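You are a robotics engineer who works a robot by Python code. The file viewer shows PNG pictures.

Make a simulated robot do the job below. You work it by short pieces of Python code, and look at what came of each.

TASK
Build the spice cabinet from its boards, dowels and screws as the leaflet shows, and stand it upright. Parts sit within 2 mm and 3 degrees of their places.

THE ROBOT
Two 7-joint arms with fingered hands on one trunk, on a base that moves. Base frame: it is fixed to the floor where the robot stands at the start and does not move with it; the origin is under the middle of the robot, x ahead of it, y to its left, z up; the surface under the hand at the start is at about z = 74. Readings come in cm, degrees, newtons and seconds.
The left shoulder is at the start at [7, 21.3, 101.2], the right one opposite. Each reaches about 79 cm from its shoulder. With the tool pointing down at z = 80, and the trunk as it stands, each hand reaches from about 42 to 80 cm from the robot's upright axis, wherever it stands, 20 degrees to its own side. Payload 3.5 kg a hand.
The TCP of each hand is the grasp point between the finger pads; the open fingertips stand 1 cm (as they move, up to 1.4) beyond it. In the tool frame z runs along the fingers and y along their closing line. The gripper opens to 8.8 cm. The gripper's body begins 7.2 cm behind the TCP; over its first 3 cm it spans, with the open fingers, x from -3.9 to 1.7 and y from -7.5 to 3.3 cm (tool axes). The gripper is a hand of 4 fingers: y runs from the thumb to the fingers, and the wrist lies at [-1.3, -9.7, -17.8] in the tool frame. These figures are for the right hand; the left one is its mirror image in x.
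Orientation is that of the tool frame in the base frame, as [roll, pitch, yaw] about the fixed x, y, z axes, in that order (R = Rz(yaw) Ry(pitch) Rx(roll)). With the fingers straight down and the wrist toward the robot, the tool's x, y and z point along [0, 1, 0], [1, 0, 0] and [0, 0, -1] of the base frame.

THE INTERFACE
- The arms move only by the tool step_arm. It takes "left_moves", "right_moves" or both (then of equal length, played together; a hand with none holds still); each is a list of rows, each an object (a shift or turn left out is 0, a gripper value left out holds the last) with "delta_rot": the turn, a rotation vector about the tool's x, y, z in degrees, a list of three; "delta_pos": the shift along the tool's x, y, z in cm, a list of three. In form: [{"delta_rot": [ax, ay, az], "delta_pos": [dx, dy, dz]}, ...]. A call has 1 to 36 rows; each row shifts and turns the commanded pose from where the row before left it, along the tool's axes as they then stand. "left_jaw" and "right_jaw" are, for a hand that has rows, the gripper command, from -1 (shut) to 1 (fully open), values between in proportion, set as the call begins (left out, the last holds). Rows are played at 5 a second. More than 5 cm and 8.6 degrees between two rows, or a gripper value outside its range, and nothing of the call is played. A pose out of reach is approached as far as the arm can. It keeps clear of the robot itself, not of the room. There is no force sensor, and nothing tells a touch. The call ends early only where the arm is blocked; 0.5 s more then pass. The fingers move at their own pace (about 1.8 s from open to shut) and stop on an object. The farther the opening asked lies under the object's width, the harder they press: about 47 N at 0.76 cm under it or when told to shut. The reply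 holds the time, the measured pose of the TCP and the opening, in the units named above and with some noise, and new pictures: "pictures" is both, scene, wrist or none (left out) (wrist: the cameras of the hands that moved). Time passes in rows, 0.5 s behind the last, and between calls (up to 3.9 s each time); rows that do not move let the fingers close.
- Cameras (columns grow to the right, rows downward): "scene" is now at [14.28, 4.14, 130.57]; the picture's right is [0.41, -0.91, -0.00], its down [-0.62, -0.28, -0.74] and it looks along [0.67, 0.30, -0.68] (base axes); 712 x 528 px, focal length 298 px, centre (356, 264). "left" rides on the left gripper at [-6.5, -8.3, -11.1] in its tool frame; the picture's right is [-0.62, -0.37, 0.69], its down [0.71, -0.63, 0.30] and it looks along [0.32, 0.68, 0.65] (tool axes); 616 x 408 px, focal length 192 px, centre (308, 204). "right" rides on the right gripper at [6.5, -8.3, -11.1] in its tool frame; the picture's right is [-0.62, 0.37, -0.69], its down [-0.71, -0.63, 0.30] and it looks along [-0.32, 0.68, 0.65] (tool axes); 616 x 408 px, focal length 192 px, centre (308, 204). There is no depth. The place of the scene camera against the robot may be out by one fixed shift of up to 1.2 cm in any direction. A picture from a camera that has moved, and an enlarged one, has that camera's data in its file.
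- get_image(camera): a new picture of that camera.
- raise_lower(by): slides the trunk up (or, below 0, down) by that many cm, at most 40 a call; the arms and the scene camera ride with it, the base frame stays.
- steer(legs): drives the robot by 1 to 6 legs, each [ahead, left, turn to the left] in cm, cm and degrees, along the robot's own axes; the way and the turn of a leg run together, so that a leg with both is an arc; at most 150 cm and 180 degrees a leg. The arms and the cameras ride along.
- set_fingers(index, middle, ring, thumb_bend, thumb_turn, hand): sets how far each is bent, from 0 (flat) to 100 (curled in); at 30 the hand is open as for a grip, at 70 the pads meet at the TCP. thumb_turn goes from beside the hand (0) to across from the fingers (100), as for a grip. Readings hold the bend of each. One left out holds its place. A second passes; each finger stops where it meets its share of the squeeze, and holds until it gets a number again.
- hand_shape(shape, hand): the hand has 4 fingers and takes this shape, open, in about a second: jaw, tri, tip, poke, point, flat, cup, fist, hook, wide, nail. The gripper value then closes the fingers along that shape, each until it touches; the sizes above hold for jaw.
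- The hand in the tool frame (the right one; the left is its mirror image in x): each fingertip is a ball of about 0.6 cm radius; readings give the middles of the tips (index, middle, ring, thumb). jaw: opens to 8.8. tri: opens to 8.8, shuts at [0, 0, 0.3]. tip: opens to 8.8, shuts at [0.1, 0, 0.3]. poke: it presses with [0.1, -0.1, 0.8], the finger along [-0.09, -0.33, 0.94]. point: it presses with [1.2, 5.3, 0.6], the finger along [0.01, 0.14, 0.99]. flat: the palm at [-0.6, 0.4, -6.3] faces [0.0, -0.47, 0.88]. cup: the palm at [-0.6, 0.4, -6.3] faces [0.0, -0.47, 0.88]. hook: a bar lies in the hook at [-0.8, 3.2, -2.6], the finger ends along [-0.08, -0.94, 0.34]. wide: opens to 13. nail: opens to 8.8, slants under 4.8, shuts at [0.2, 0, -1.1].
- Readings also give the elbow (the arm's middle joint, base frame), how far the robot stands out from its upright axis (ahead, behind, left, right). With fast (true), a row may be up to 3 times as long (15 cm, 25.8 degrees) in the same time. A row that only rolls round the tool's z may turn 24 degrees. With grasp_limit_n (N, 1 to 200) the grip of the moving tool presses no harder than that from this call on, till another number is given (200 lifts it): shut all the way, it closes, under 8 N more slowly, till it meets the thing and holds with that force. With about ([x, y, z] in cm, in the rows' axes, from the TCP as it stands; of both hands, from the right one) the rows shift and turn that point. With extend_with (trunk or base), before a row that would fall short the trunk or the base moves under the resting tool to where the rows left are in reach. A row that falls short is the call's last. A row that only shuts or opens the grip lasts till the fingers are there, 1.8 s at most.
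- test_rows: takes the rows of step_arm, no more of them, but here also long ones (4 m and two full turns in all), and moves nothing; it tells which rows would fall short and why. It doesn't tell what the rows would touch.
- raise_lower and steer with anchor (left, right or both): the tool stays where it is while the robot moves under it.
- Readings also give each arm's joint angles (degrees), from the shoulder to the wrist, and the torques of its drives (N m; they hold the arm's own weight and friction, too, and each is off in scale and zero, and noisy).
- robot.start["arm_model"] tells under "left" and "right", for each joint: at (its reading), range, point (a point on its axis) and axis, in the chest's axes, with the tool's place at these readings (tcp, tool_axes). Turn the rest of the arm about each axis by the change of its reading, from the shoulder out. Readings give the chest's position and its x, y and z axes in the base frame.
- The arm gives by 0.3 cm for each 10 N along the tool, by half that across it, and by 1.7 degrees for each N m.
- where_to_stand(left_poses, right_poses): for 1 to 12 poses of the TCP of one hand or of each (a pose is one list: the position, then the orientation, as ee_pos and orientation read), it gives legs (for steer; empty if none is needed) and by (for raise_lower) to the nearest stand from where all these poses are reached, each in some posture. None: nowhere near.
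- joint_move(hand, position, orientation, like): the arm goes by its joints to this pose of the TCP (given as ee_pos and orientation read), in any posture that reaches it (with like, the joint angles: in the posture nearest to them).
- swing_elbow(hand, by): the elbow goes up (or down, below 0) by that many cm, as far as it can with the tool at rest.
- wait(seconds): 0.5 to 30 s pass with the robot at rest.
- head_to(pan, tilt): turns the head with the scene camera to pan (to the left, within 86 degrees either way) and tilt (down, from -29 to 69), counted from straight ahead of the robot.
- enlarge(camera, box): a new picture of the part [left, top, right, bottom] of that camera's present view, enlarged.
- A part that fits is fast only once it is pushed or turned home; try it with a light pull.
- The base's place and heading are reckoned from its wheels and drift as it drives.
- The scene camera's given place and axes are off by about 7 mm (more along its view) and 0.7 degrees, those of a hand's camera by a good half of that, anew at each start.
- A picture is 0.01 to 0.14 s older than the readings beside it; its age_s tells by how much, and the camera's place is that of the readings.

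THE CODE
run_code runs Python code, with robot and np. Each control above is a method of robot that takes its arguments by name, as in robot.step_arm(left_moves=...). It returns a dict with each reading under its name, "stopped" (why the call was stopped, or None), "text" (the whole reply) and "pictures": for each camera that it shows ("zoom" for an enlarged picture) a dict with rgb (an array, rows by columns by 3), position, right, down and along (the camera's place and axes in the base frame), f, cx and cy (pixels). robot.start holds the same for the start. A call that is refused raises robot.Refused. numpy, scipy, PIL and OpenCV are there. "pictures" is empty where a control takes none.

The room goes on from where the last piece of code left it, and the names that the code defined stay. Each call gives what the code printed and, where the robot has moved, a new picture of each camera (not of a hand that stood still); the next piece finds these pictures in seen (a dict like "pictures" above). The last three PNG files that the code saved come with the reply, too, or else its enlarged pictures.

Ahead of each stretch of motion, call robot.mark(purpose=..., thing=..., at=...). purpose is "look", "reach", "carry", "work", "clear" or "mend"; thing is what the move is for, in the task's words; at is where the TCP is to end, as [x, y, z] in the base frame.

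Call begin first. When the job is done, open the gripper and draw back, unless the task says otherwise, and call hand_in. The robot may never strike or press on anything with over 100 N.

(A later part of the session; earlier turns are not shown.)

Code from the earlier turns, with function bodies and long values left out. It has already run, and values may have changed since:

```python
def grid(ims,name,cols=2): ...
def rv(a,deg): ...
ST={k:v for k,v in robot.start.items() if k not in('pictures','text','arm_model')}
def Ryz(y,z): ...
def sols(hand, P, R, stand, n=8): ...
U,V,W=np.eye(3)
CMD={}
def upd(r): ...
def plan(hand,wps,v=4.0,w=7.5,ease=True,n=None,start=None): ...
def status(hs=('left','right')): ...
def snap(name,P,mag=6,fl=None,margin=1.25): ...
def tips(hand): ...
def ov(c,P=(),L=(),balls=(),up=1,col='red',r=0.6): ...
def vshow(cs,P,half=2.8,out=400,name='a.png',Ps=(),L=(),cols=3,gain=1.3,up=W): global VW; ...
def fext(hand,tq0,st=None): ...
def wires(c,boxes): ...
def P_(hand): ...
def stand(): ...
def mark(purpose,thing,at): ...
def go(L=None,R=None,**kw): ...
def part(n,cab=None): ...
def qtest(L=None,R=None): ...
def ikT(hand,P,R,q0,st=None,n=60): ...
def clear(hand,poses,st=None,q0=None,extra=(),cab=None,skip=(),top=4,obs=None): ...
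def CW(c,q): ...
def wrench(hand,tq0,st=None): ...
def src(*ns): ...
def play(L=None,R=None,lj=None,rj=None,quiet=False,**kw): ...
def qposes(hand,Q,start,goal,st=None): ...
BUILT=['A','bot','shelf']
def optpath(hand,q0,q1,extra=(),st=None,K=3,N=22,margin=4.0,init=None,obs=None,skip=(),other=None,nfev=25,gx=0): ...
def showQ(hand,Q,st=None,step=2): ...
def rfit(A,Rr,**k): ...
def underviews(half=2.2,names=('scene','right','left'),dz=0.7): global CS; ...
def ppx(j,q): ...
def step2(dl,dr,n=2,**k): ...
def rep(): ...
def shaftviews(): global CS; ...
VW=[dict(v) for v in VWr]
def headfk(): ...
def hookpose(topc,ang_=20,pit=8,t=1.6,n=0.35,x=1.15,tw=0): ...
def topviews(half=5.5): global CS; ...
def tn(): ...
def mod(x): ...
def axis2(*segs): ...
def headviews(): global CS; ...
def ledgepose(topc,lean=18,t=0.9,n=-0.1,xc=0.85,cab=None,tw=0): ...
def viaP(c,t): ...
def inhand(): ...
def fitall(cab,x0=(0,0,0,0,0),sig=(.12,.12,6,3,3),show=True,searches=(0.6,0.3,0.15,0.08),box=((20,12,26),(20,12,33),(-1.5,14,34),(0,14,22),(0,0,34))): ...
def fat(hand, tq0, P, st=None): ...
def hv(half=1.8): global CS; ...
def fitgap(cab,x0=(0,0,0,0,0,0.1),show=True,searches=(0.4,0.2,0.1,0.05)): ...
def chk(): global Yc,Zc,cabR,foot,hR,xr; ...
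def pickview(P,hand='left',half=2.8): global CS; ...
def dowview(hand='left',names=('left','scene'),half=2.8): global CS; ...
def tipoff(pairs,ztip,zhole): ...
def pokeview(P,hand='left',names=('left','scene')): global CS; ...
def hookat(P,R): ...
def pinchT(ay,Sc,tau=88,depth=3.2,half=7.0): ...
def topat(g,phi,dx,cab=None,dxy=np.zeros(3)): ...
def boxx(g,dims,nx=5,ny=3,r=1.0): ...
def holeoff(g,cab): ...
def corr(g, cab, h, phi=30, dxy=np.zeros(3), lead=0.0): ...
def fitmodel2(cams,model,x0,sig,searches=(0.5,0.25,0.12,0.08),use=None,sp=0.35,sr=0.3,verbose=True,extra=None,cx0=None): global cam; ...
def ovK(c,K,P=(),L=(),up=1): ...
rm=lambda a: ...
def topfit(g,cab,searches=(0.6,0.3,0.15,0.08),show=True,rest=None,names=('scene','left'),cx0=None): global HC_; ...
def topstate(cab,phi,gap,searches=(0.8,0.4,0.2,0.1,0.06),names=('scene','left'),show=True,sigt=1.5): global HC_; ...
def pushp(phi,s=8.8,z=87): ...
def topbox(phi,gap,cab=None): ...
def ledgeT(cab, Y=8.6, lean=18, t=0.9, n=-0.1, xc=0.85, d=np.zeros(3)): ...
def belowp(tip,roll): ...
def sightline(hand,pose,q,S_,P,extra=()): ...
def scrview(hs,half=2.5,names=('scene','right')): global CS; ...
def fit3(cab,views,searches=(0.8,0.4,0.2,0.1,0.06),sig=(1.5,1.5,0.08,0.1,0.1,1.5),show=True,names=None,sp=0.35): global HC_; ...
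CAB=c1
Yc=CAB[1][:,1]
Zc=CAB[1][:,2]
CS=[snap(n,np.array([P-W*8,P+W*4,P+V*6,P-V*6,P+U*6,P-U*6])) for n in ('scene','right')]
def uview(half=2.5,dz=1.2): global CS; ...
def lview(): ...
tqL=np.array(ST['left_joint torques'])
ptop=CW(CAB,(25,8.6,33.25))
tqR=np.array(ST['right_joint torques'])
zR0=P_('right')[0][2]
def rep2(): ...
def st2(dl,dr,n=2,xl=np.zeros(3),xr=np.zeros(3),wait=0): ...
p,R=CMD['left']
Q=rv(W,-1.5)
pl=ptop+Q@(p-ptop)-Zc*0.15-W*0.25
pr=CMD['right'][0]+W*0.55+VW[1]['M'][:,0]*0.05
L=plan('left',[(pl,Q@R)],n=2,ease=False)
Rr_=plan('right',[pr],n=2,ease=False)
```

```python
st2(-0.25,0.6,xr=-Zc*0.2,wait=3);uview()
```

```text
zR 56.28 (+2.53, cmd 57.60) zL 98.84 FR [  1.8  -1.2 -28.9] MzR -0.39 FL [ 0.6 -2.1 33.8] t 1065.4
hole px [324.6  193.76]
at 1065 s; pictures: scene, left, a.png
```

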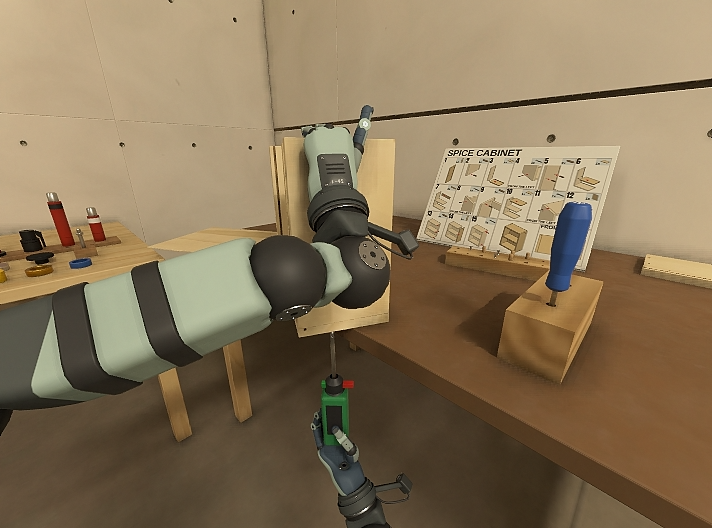

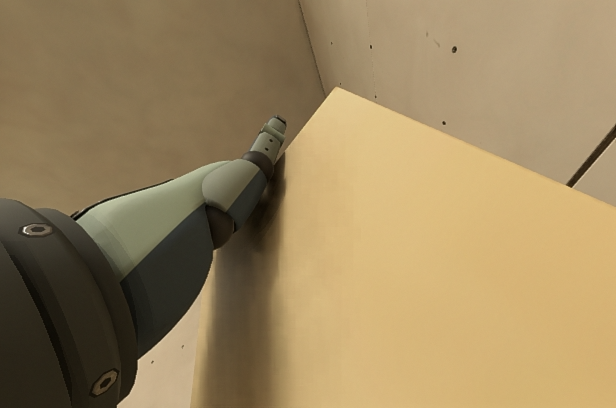

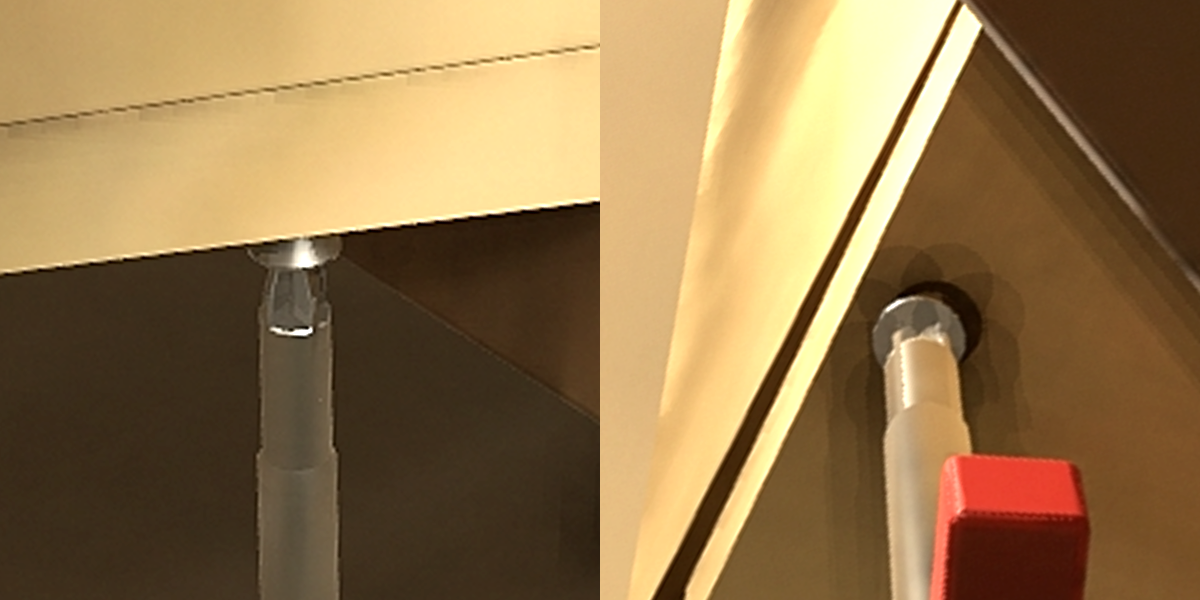

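```python
st2(-0.1,0.3,wait=8);uview()
```

```text
zR 56.31 (+2.56, cmd 57.90) zL 98.83 FR [  2.3  -1.6 -33.3] MzR -0.37 FL [ 2.5 -2.2 37.2] t 1067.5
hole px [324.56 193.8 ]
at 1068 s; pictures: scene, a.png
```

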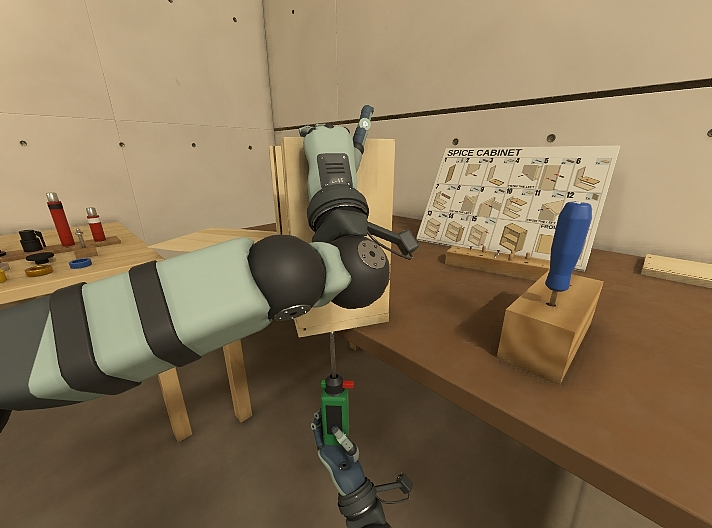

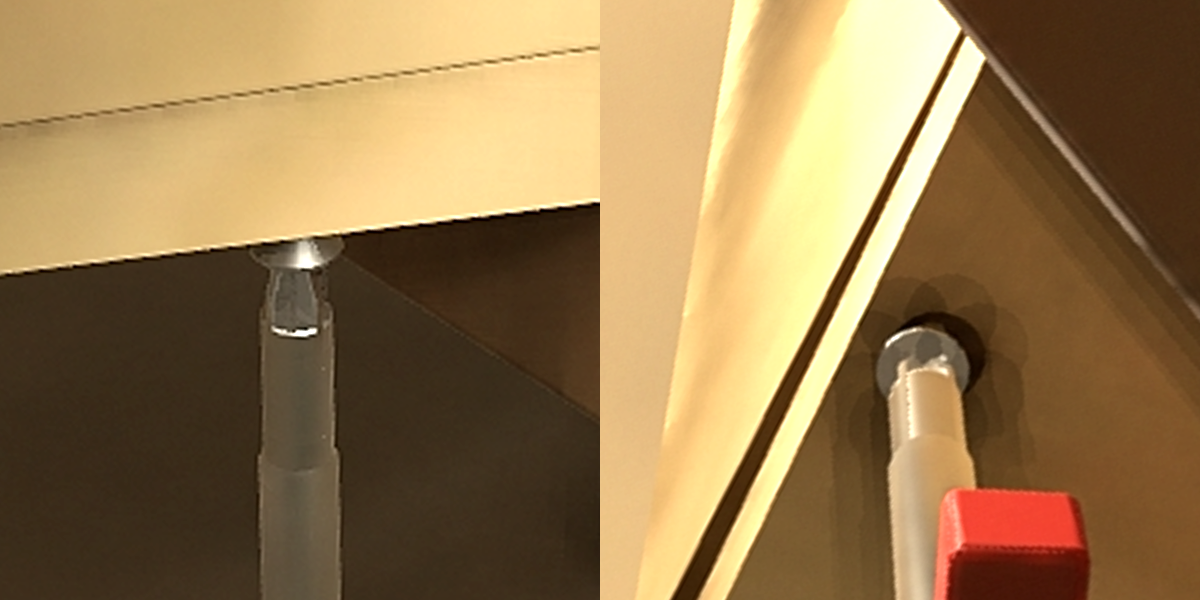

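```python
st2(-0.1,0.1,xr=np.array([0.4,0.15,0]),xl=-Zc*0.1,wait=5);uview()
```

```text
zR 56.22 (+2.47, cmd 58.00) zL 98.82 FR [  0.2  -2.8 -35. ] MzR -0.78 FL [ 2.4 -3.1 39.6] t 1069.0
hole px [324.55 193.78]
at 1069 s; pictures: scene, right, a.png
```

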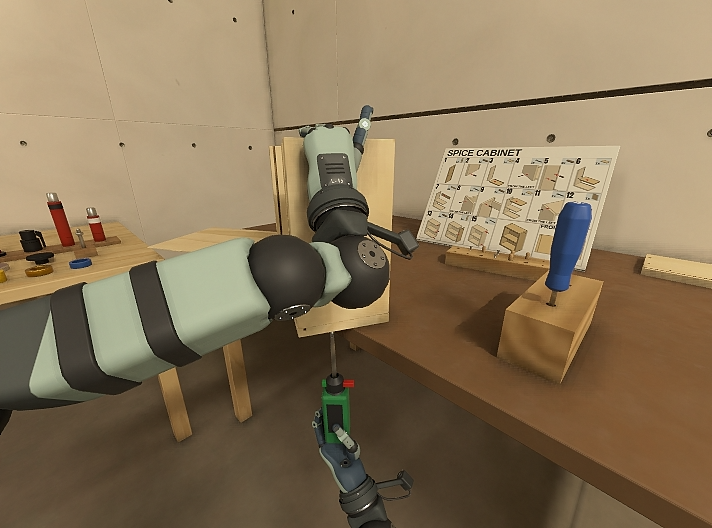

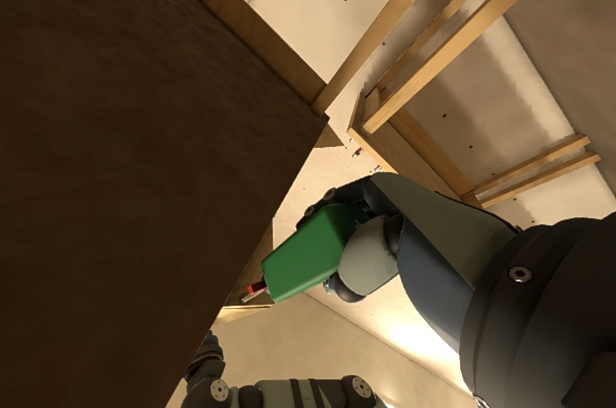

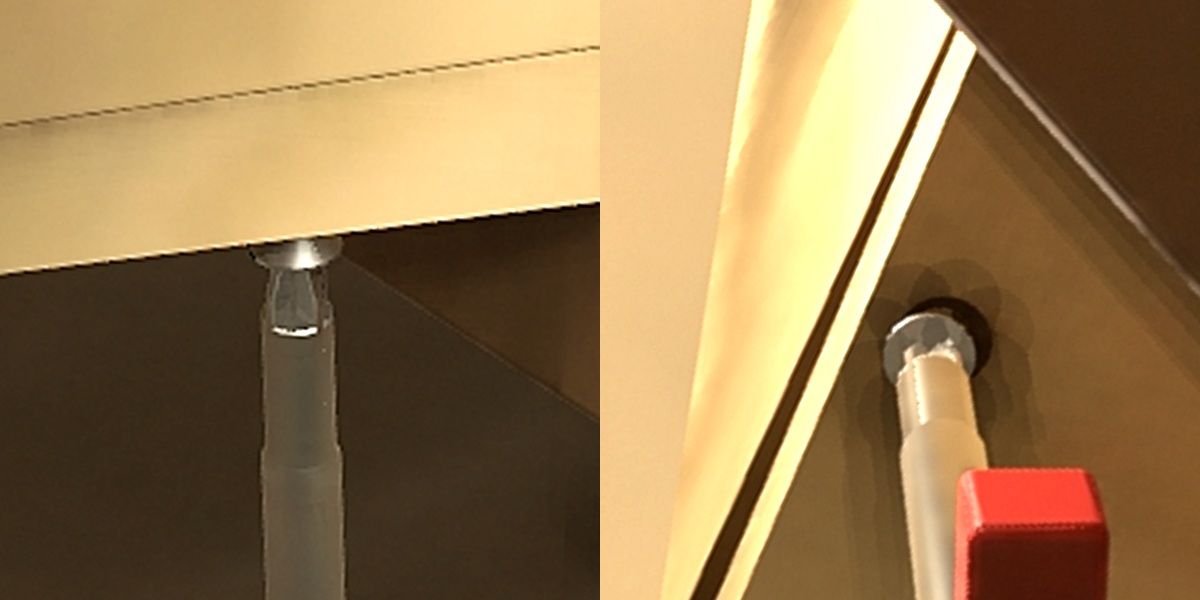

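```python
mark('mend','screw into the top board',CMD['right'][0]-W*1.7)
st2(1.5,-1.75,n=4,xr=np.array([-0.35,-0.25,0]));print(ST['right_fingertips']);uview(half=2.0,dz=0.6)
```

```text
zR 56.11 (+2.36, cmd 56.25) zL 99.34 FR [-1.  -0.7 -3. ] MzR -0.22 FL [-1.4 -0.1  9.3] t 1070.3
[[0.57, 0.95, 0.17], [-0.53, 2.21, 0.35], [-2.43, 2.51, 0.03], [-3.22, -1.66, -0.87]]
hole px [330.72 243.37]
at 1070 s; pictures: scene, left, a.png
```

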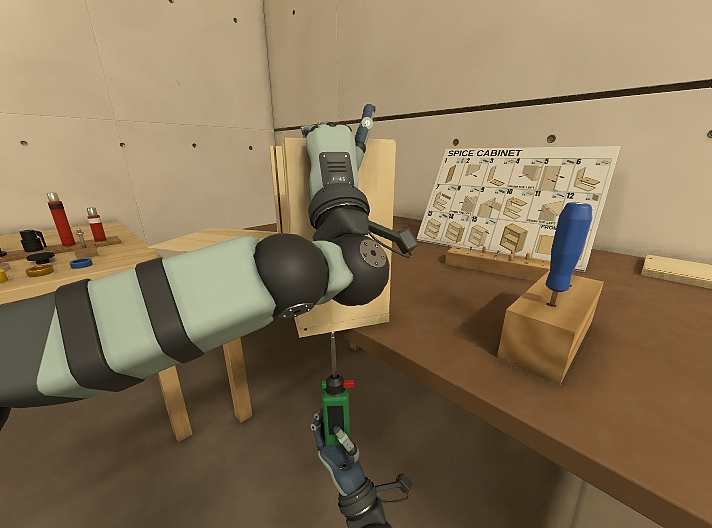

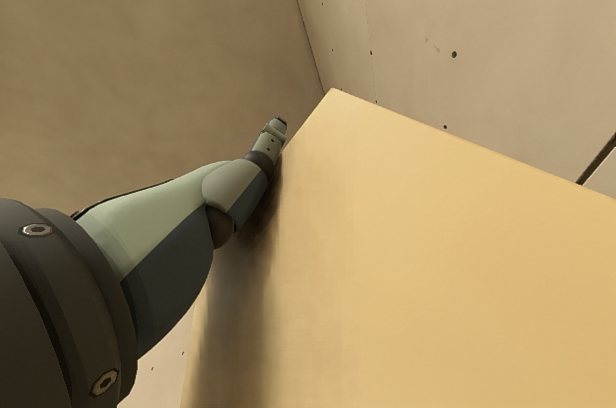

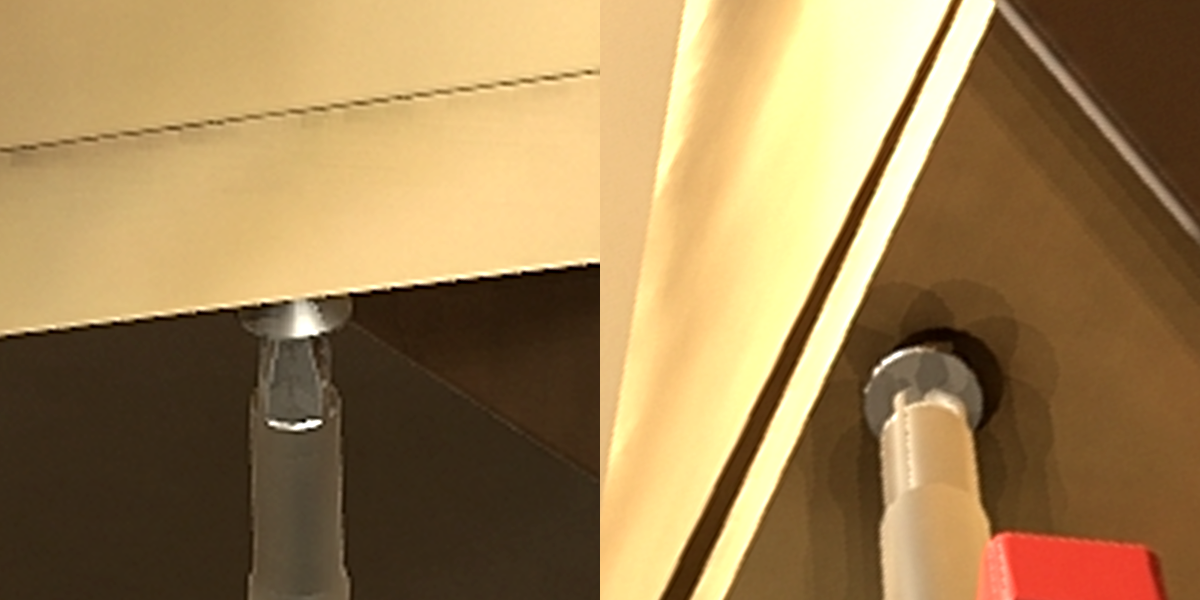

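```python
p,R=CMD['left'];pv=CW(CAB,(25,3.48,33.25));Q=rv(W,-3.0);pl=pv+Q@(p-pv)-Zc*0.25-W*0.1
play(L=plan('left',[(pl,Q@R)],n=3,ease=False),quiet=True);rep2();print(wrench('left',tqL));uview(half=2.0,dz=0.6)
```

```text
zR 56.07 (+2.32, cmd 56.25) zL 99.31 FR [-1.  -0.3 -0.4] MzR -0.00 FL [-4.2 -7.1 11.4] t 1071.5
(array([-6.17, -2.91,  9.17]), array([ 2.08, -0.16, -1.61]))
hole px [330.67 243.26]
at 1071 s; pictures: scene, left, a.png
```

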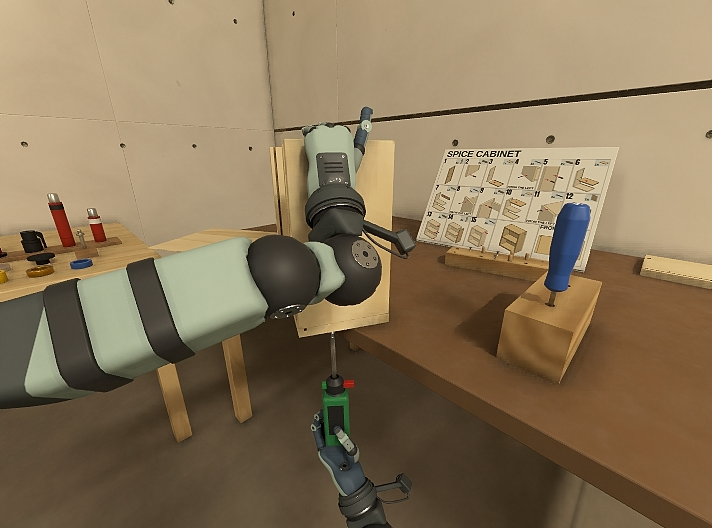

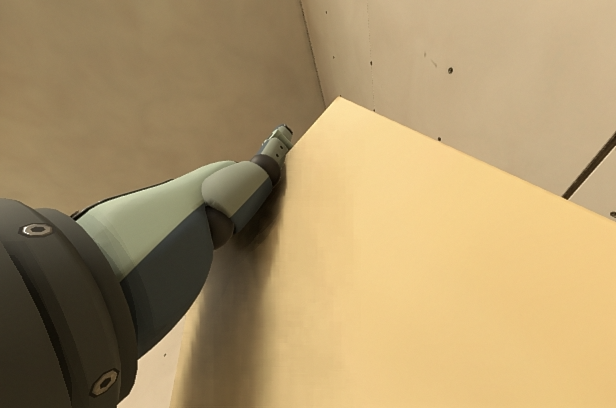

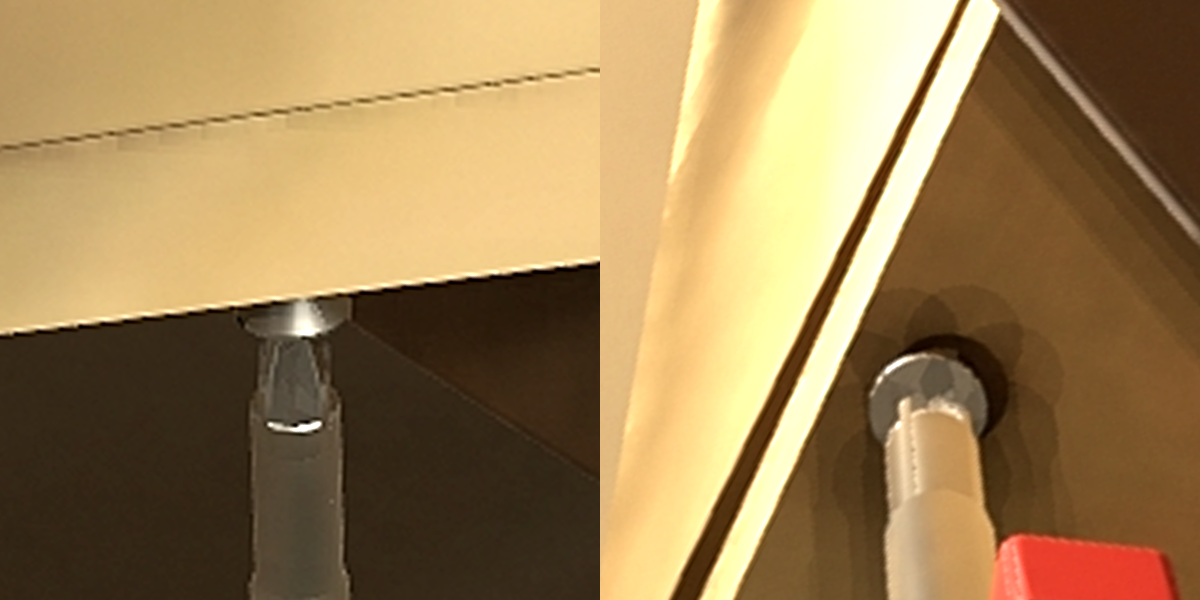

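```python
p,R=CMD['left'];play(L=plan('left',[p-Zc*0.3+Yc*0.05-W*0.15],n=3,ease=False),quiet=True);rep2();uview(half=2.0,dz=0.6)
```

```text
zR 56.06 (+2.31, cmd 56.25) zL 99.34 FR [-0.9  0.5 -0.5] MzR -0.21 FL [-3.2 -8.5 11.6] t 1072.2
hole px [330.65 243.24]
at 1072 s; pictures: scene, a.png
```

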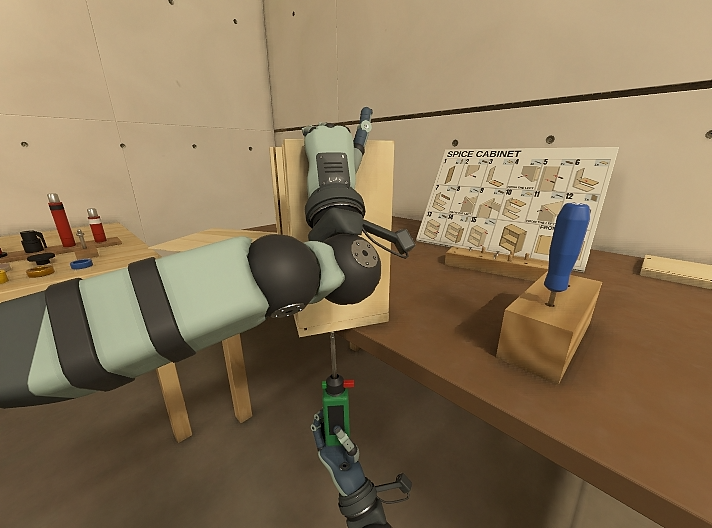

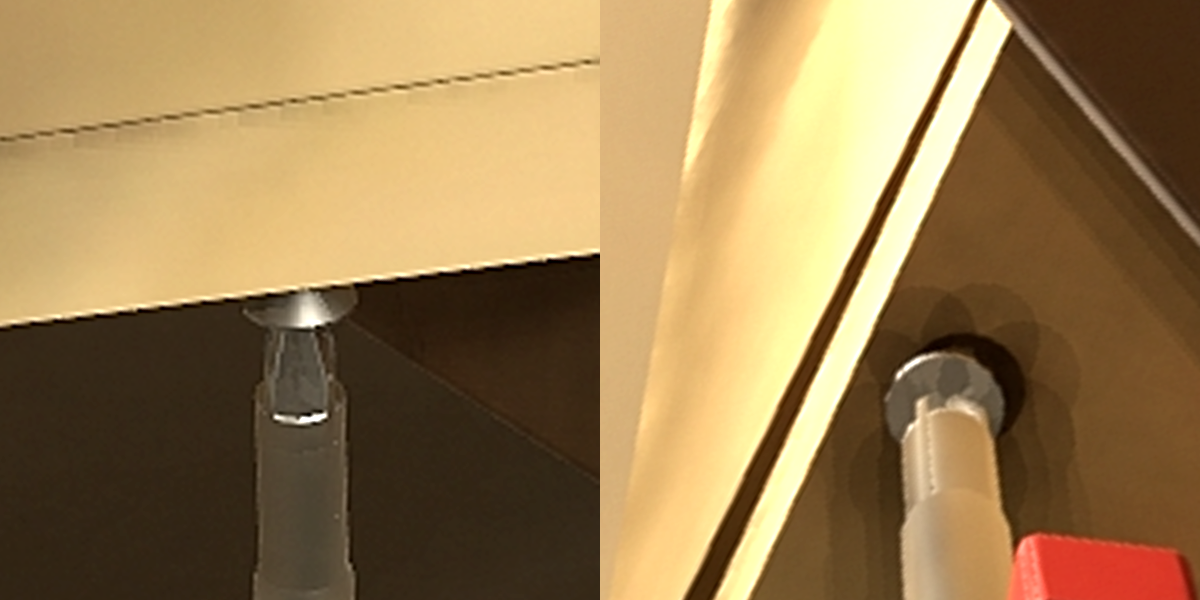

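```python
st=stand()
VIEWS=[('scene',[(-1.5,14,34),(-1.5,0,34),(3,14,34),(3,0,34)]),('scene',[(25,14,0),(25,14,34),(25,0,34),(18,14,34)]),('right',[(-1.5,14,34),(-1.5,5,34),(-1.5,14,20)])]
c1=fit3((CAB[0]+[0.0,0.35,0],CAB[1]),VIEWS,names=['A','top'],sig=(1.5,1.5,0.08,0.1,0.1,0.7),searches=(0.5,0.3,0.15,0.08,0.05),show=False);print(c1[0]-CAB[0])
CAB=c1;Yc=CAB[1][:,1];Zc=CAB[1][:,2];sT=CW(CAB,(-1.5,9,33.25))
def sqz(X,Y=12.1,pitch=0):
    a=np.radians(pitch);return (CW(CAB,(X,Y,30.8)),Ryz(-Zc,-Yc*np.cos(a)+W*np.sin(a)))
for X in (4.5,8,12):
    for pitch in (0,20): print(X,pitch,[(a[0],a[1].astype(int).tolist(),a[2]) for a in sols('left',*sqz(X,pitch=pitch),st,n=8)[:2]])
```

```text
fit2 [73.2  34.1  75.67 -0.03 -0.04 -0.39] n 203 inl 185 edges 18 {'right': [-0.01, -0.24, 0.06, 0.23, -0.13, 0.02], 'scene': [0.02, 0.25, 0.04, 0.23, 0.45, 0.14]}
yaw -27.00
[-0.2   0.22 -0.01]
4.5 0 [(31, [109, 55, 101, 113, 28, 19, 21], array([ 1., 16., 71.])), (4, [166, 11, -1, 112, -42, 22, 58], array([ 7., -2., 92.]))]
4.5 20 [(27, [104, 56, 87, 117, -7, 29, 17], array([ 1., 16., 69.])), (27, [128, 51, 55, 117, -21, 30, 25], array([ 1., 15., 76.]))]
8 0 [(35, [121, 54, 91, 109, 27, 14, 27], array([ 0., 15., 75.])), (19, [-45, 128, -108, 110, 18, 13, 32], array([-1., 13., 78.]))]
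8 20 [(29, [110, 55, 88, 115, -1, 28, 23], array([ 1., 16., 71.])), (27, [143, 45, 42, 114, -22, 29, 37], array([ 1., 12., 81.]))]
12 0 [(41, [126, 51, 92, 103, 31, 10, 29], array([ 1., 14., 77.]))]
12 20 [(33, [127, 52, 74, 111, 0, 25, 34], array([ 0., 14., 76.])), (8, [162, 25, 15, 110, -35, 31, 60], array([ 4.,  3., 90.]))]
at 1072 s; pictures: 3737_zoom.png, 3739_zoom.png, 3741_zoom.png
```

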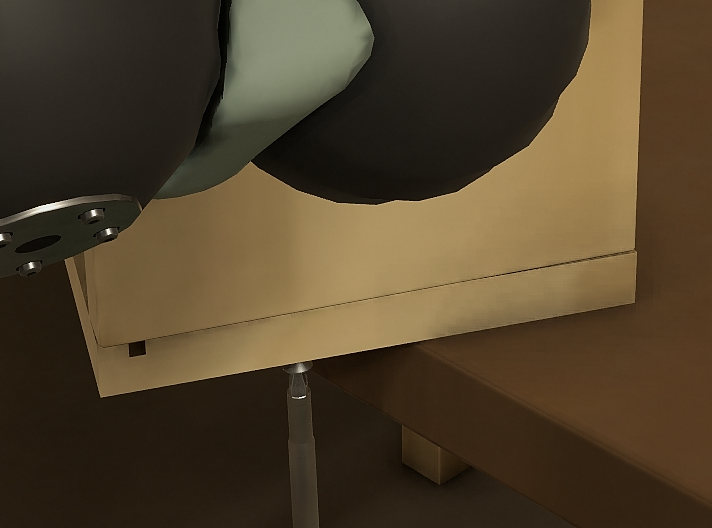

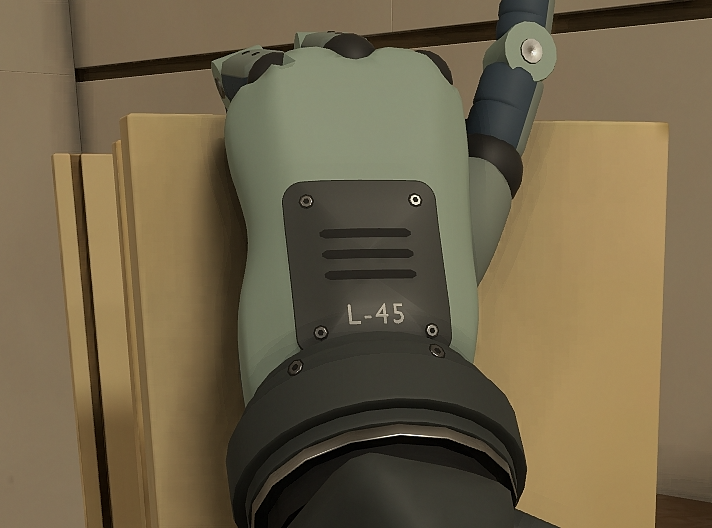

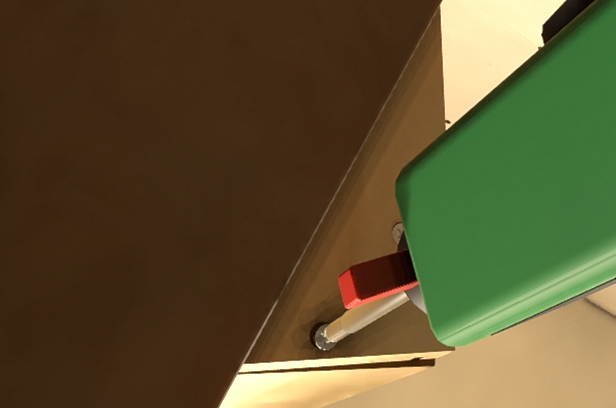

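```python
p,R=CMD['left'];LEDGE=(p+Zc*0.6,rv(W,3.0)@R)
L1=plan('left',[(p+Zc*0.55+W*0.6,R),(p+Zc*1.0+W*3.6,R),(p+Zc*6.5+Yc*2+W*3.6,R)],v=2.5)
q0,_=ikT('left',*L1[-1],ST['left_joint angles']);pre=sqz(6,Y=17.5);q1,_=ikT('left',*pre,[115,55,95,115,27,15,25])
Q=optpath('left',q0,q1,margin=5);showQ('left',Q,step=3)
L2=plan('left',qposes('left',Q,L1[-1],pre),start=L1[-1]);clear('left',L2,q0=q0);print(len(L2),qtest(L1+L2))
```

```text
cost 10.6 [[146, 40, 95, 104, 43, 56, -40], [134, 55, 94, 112, 32, 43, -23], [133, 62, 89, 114, 33, 24, 4]]
[ 49.   9. 103.] x [-0.86  0.52  0.  ] z [0.51 0.85 0.11] el [13.  6. 86.] [137, 20, 88, 93, 25, 83, -74]
[ 43.   9. 106.] x [-0.69  0.72 -0.08] z [0.71 0.7  0.08] el [ 6.  8. 86.] [145, 32, 93, 100, 38, 66, -53]
[ 40.  11. 105.] x [-0.5   0.83 -0.25] z [ 0.86  0.52 -0.01] el [ 1. 10. 84.] [145, 43, 95, 106, 42, 54, -37]
[41. 14. 99.] x [-0.31  0.83 -0.46] z [ 0.95  0.31 -0.08] el [-1. 12. 80.] [137, 52, 95, 111, 35, 47, -28]
[41. 16. 94.] x [-0.16  0.73 -0.66] z [ 0.99  0.11 -0.12] el [-3. 13. 77.] [133, 58, 93, 113, 31, 38, -16]
[41. 17. 90.] x [-0.06  0.54 -0.84] z [ 0.99 -0.09 -0.14] el [-4. 13. 76.] [133, 61, 90, 113, 32, 27, 0]
[42. 16. 86.] x [-0.01  0.28 -0.96] z [ 0.95 -0.29 -0.1 ] el [-5. 14. 75.] [130, 63, 88, 114, 31, 17, 14]
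[44. 15. 82.] x [-0.  0. -1.] z [ 0.89 -0.45 -0.  ] el [-5. 15. 73.] [122, 65, 88, 115, 25, 10, 24]
left ikerr 0.0 [(1.7, 'top', 'hand', 0), (2.9, 'rail', 'tcp', 0), (5.7, 'A', 'hand', 18), (11.1, 'table', 'tcp', 18)] q [123, 65, 88, 115, 24, 10, 24]
19 (True, 'every row is in reach ')
at 1072 s; pictures: scene
```

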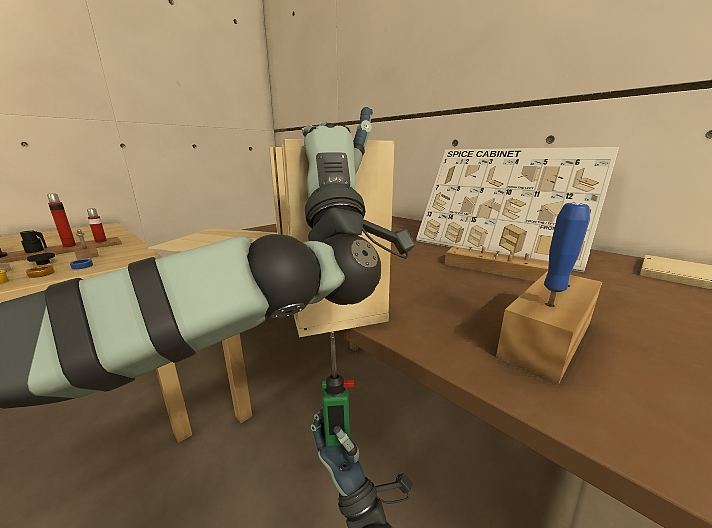

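```python
mark('mend','top board',sqz(6)[0])
go(L=L1+L2);upd(robot.hand_shape(shape='jaw',hand='left'));print(ST['left_fingertips'],ST['left_opening'])
def sview():
    global CS
    P=CW(CAB,(6,12.5,30.8));CS=[snap(n,CW(CAB,[(0,12,26),(12,12,26),(0,17,36),(12,17,36),(6,9,36)])) for n in ('left','scene')];vshow(CS,P,half=7,out=700)
    grid([ov(dict(v,rgb=np.clip(v['rgb']*1.3,0,255).astype(np.uint8)),L=wires(v,[part('rail',CAB),part('top',CAB)]),balls=tips('left')) for v in VW],'b.png',2)
sview()
```

```text
left at [44.21 14.33 81.57] dev [ 0.59 -0.26 -0.1 ] rot [0.1 0.2 0.6] open 6.35 q [98, 60, 122, 115, 40, 14, 19]
[[-0.61, 4.8, 0.29], [0.84, 4.59, 0.39], [2.5, 4.49, 0.07], [-0.68, -4.43, 0.35]] 8.27
at 1079 s; pictures: scene, left, a.png, b.png
```

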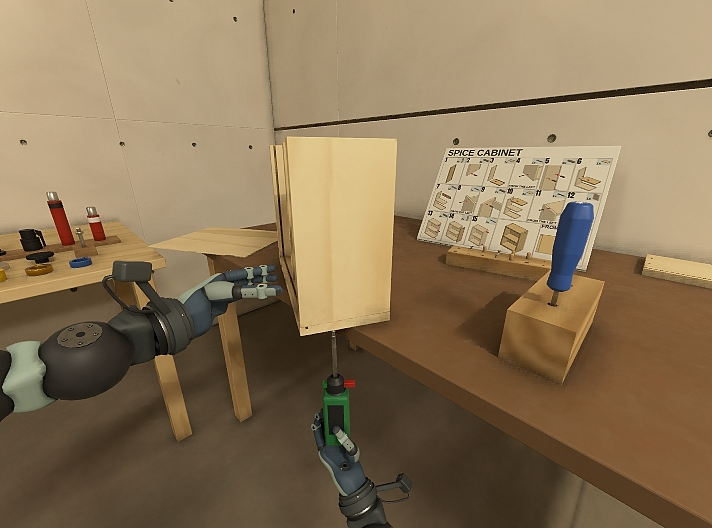

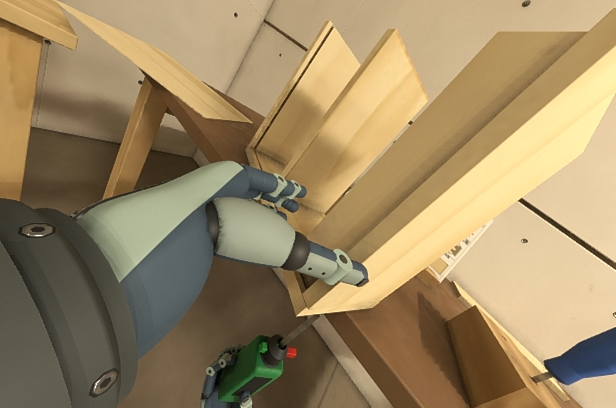

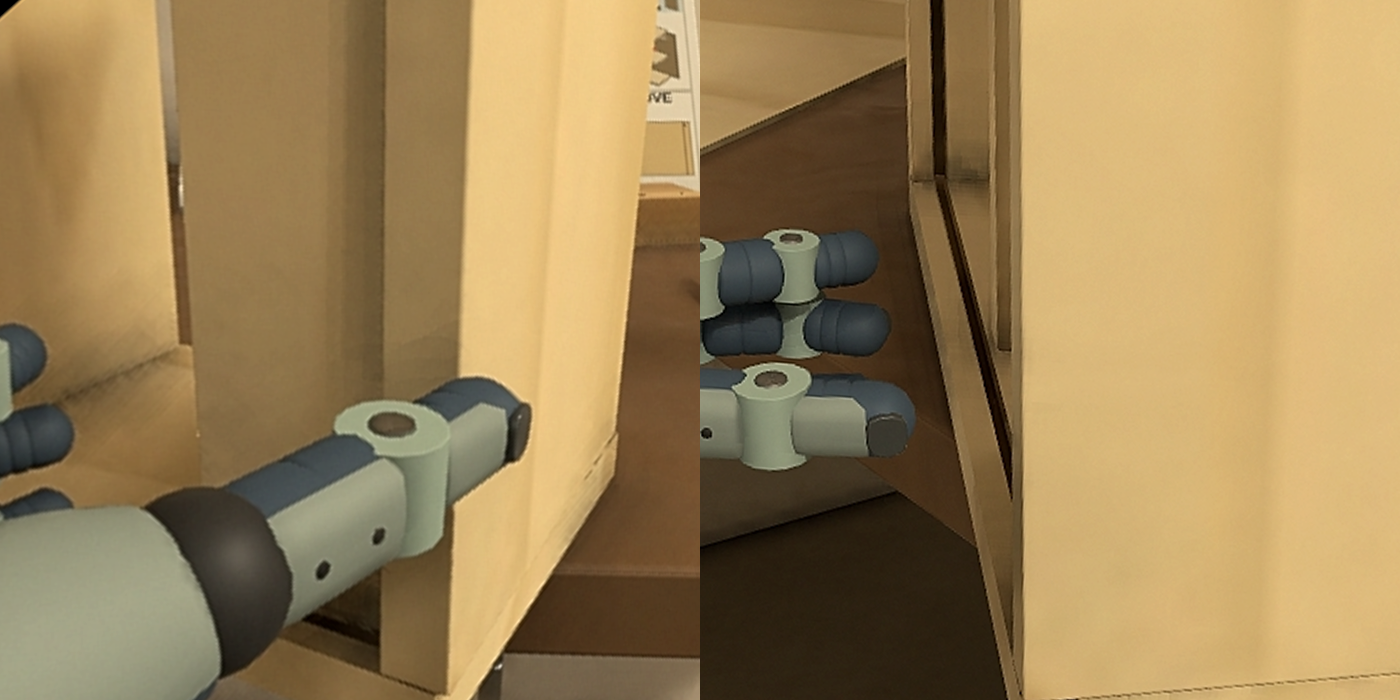

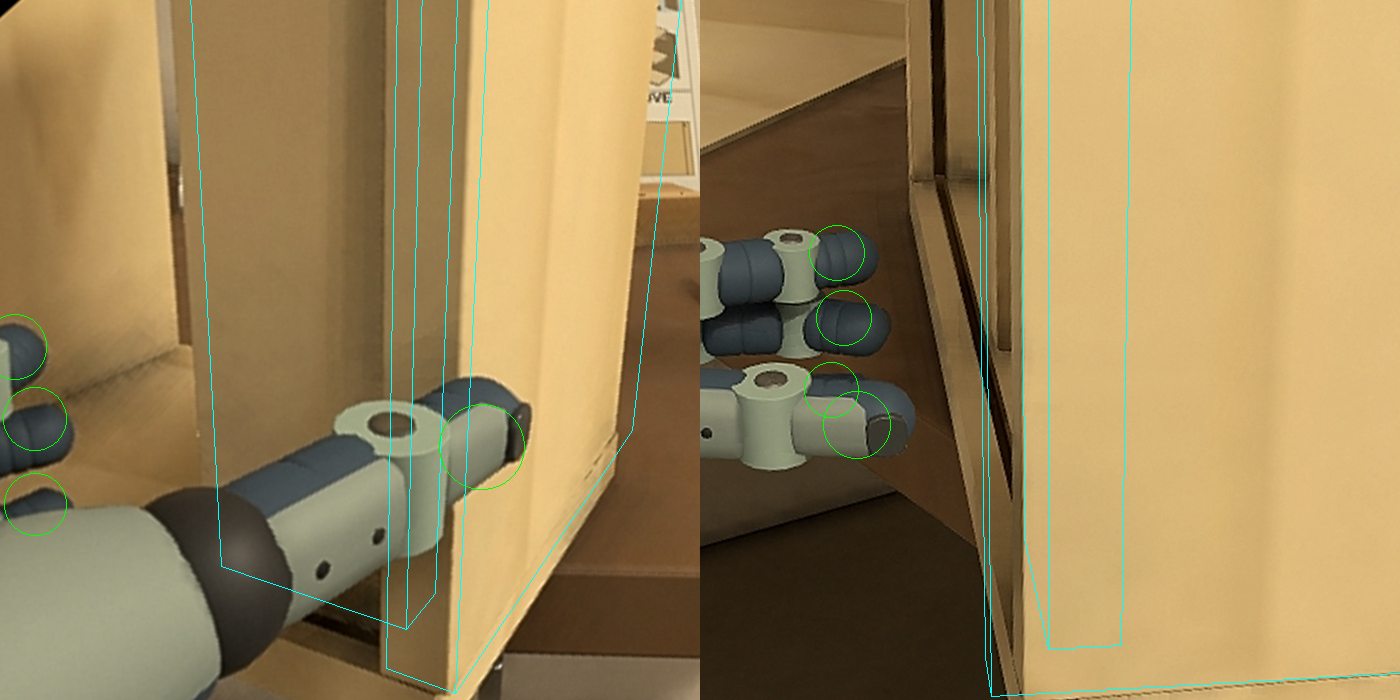

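```python
import time
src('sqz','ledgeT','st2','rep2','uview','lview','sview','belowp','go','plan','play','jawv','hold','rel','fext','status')
print(CAB, BUILT)
print(status())
```

```text
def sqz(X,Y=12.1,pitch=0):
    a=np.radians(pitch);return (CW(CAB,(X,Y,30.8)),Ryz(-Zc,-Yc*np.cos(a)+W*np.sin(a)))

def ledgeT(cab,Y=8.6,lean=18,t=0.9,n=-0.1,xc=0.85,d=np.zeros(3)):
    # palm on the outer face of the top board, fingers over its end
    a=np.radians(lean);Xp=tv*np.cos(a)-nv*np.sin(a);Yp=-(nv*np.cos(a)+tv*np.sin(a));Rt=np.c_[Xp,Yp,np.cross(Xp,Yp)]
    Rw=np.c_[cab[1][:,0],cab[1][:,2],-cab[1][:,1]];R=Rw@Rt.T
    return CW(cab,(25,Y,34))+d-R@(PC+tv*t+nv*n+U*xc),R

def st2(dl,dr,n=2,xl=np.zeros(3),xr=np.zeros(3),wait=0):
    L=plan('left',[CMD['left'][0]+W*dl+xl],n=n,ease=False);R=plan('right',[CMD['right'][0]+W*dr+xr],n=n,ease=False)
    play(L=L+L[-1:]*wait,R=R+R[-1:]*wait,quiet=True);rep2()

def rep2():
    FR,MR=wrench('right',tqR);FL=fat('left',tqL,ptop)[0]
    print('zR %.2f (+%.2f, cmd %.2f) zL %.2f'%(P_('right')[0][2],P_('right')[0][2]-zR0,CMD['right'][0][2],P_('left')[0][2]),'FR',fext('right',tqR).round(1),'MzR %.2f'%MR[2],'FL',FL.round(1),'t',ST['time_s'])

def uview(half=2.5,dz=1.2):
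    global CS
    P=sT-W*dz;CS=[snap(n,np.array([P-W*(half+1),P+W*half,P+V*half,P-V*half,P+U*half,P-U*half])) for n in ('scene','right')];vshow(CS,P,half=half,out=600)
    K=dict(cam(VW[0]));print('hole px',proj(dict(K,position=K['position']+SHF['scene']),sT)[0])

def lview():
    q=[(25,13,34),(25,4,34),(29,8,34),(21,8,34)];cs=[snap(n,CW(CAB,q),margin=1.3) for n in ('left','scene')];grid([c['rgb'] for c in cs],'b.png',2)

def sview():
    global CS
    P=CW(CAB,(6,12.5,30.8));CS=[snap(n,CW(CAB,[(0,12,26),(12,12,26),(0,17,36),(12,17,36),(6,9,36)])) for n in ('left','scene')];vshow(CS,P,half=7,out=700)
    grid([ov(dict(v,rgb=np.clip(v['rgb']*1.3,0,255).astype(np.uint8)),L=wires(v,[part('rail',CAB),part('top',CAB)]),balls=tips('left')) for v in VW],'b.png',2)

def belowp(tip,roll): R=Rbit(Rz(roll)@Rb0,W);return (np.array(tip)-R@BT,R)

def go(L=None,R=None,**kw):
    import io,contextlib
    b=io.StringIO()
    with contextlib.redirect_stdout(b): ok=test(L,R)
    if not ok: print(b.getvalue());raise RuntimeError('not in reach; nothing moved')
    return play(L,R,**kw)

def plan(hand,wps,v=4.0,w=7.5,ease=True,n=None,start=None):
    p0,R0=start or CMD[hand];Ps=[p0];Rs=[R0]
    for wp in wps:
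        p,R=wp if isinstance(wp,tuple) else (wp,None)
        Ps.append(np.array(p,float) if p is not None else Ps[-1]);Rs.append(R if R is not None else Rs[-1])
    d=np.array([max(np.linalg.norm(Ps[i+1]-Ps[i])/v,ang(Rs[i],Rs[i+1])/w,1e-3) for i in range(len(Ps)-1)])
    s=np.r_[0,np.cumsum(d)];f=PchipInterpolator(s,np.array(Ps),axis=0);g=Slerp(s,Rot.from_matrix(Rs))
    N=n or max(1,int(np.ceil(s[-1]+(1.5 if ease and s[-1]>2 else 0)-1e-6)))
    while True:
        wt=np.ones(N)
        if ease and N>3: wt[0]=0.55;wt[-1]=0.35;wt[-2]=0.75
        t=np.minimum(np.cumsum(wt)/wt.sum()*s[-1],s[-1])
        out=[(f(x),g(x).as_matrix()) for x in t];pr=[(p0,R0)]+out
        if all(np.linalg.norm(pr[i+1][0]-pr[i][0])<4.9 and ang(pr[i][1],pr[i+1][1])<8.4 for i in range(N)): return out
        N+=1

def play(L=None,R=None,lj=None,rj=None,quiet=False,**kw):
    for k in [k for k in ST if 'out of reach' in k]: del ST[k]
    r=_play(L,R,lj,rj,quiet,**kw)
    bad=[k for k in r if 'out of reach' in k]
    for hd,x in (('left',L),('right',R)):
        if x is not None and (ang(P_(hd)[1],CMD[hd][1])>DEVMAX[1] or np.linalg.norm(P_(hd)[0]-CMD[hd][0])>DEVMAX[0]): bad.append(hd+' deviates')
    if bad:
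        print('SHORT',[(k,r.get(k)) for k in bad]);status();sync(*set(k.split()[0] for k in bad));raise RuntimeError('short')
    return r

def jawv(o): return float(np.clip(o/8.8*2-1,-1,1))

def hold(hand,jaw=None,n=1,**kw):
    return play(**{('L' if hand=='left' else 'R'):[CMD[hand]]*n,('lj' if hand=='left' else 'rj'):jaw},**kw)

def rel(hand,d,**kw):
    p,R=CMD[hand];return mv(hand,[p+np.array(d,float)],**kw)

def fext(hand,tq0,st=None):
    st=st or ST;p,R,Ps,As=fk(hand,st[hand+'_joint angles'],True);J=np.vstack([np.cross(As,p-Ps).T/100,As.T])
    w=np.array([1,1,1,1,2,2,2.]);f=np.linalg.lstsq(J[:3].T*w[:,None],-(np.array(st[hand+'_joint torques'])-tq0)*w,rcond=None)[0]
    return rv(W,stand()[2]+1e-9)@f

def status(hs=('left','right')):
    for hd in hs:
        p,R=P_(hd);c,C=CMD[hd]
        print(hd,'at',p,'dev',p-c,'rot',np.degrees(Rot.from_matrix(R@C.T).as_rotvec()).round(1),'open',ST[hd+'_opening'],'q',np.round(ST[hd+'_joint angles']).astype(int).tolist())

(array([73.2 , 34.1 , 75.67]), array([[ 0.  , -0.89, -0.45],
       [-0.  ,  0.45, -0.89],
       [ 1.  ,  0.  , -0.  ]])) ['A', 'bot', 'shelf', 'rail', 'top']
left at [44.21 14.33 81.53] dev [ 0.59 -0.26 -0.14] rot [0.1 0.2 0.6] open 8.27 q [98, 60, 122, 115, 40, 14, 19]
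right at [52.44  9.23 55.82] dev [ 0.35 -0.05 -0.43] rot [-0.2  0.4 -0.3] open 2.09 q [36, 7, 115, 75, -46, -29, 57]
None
at 1079 s; pictures: none, as the robot has not moved
```

```python
sview()
import shutil
shutil.copy('b.png','s1.png')
uview(half=2.0,dz=0.6)
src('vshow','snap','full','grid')
```

```text
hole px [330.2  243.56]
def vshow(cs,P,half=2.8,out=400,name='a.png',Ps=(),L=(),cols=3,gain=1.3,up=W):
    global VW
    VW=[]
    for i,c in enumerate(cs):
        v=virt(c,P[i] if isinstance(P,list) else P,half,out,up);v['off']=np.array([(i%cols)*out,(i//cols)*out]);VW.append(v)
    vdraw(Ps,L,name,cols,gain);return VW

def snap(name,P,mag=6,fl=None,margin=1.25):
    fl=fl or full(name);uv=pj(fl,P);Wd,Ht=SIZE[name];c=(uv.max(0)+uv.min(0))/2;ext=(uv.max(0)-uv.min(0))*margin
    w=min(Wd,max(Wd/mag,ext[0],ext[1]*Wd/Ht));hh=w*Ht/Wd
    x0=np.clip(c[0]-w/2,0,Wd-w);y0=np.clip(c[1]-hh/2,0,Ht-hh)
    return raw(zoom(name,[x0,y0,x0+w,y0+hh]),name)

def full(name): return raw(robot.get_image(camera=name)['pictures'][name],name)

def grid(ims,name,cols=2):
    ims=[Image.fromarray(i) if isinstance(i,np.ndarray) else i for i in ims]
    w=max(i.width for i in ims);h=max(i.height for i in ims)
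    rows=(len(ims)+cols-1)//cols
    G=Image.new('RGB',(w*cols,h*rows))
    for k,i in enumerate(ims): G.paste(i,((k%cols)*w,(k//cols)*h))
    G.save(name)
at 1079 s; pictures: b.png, s1.png, a.png
```

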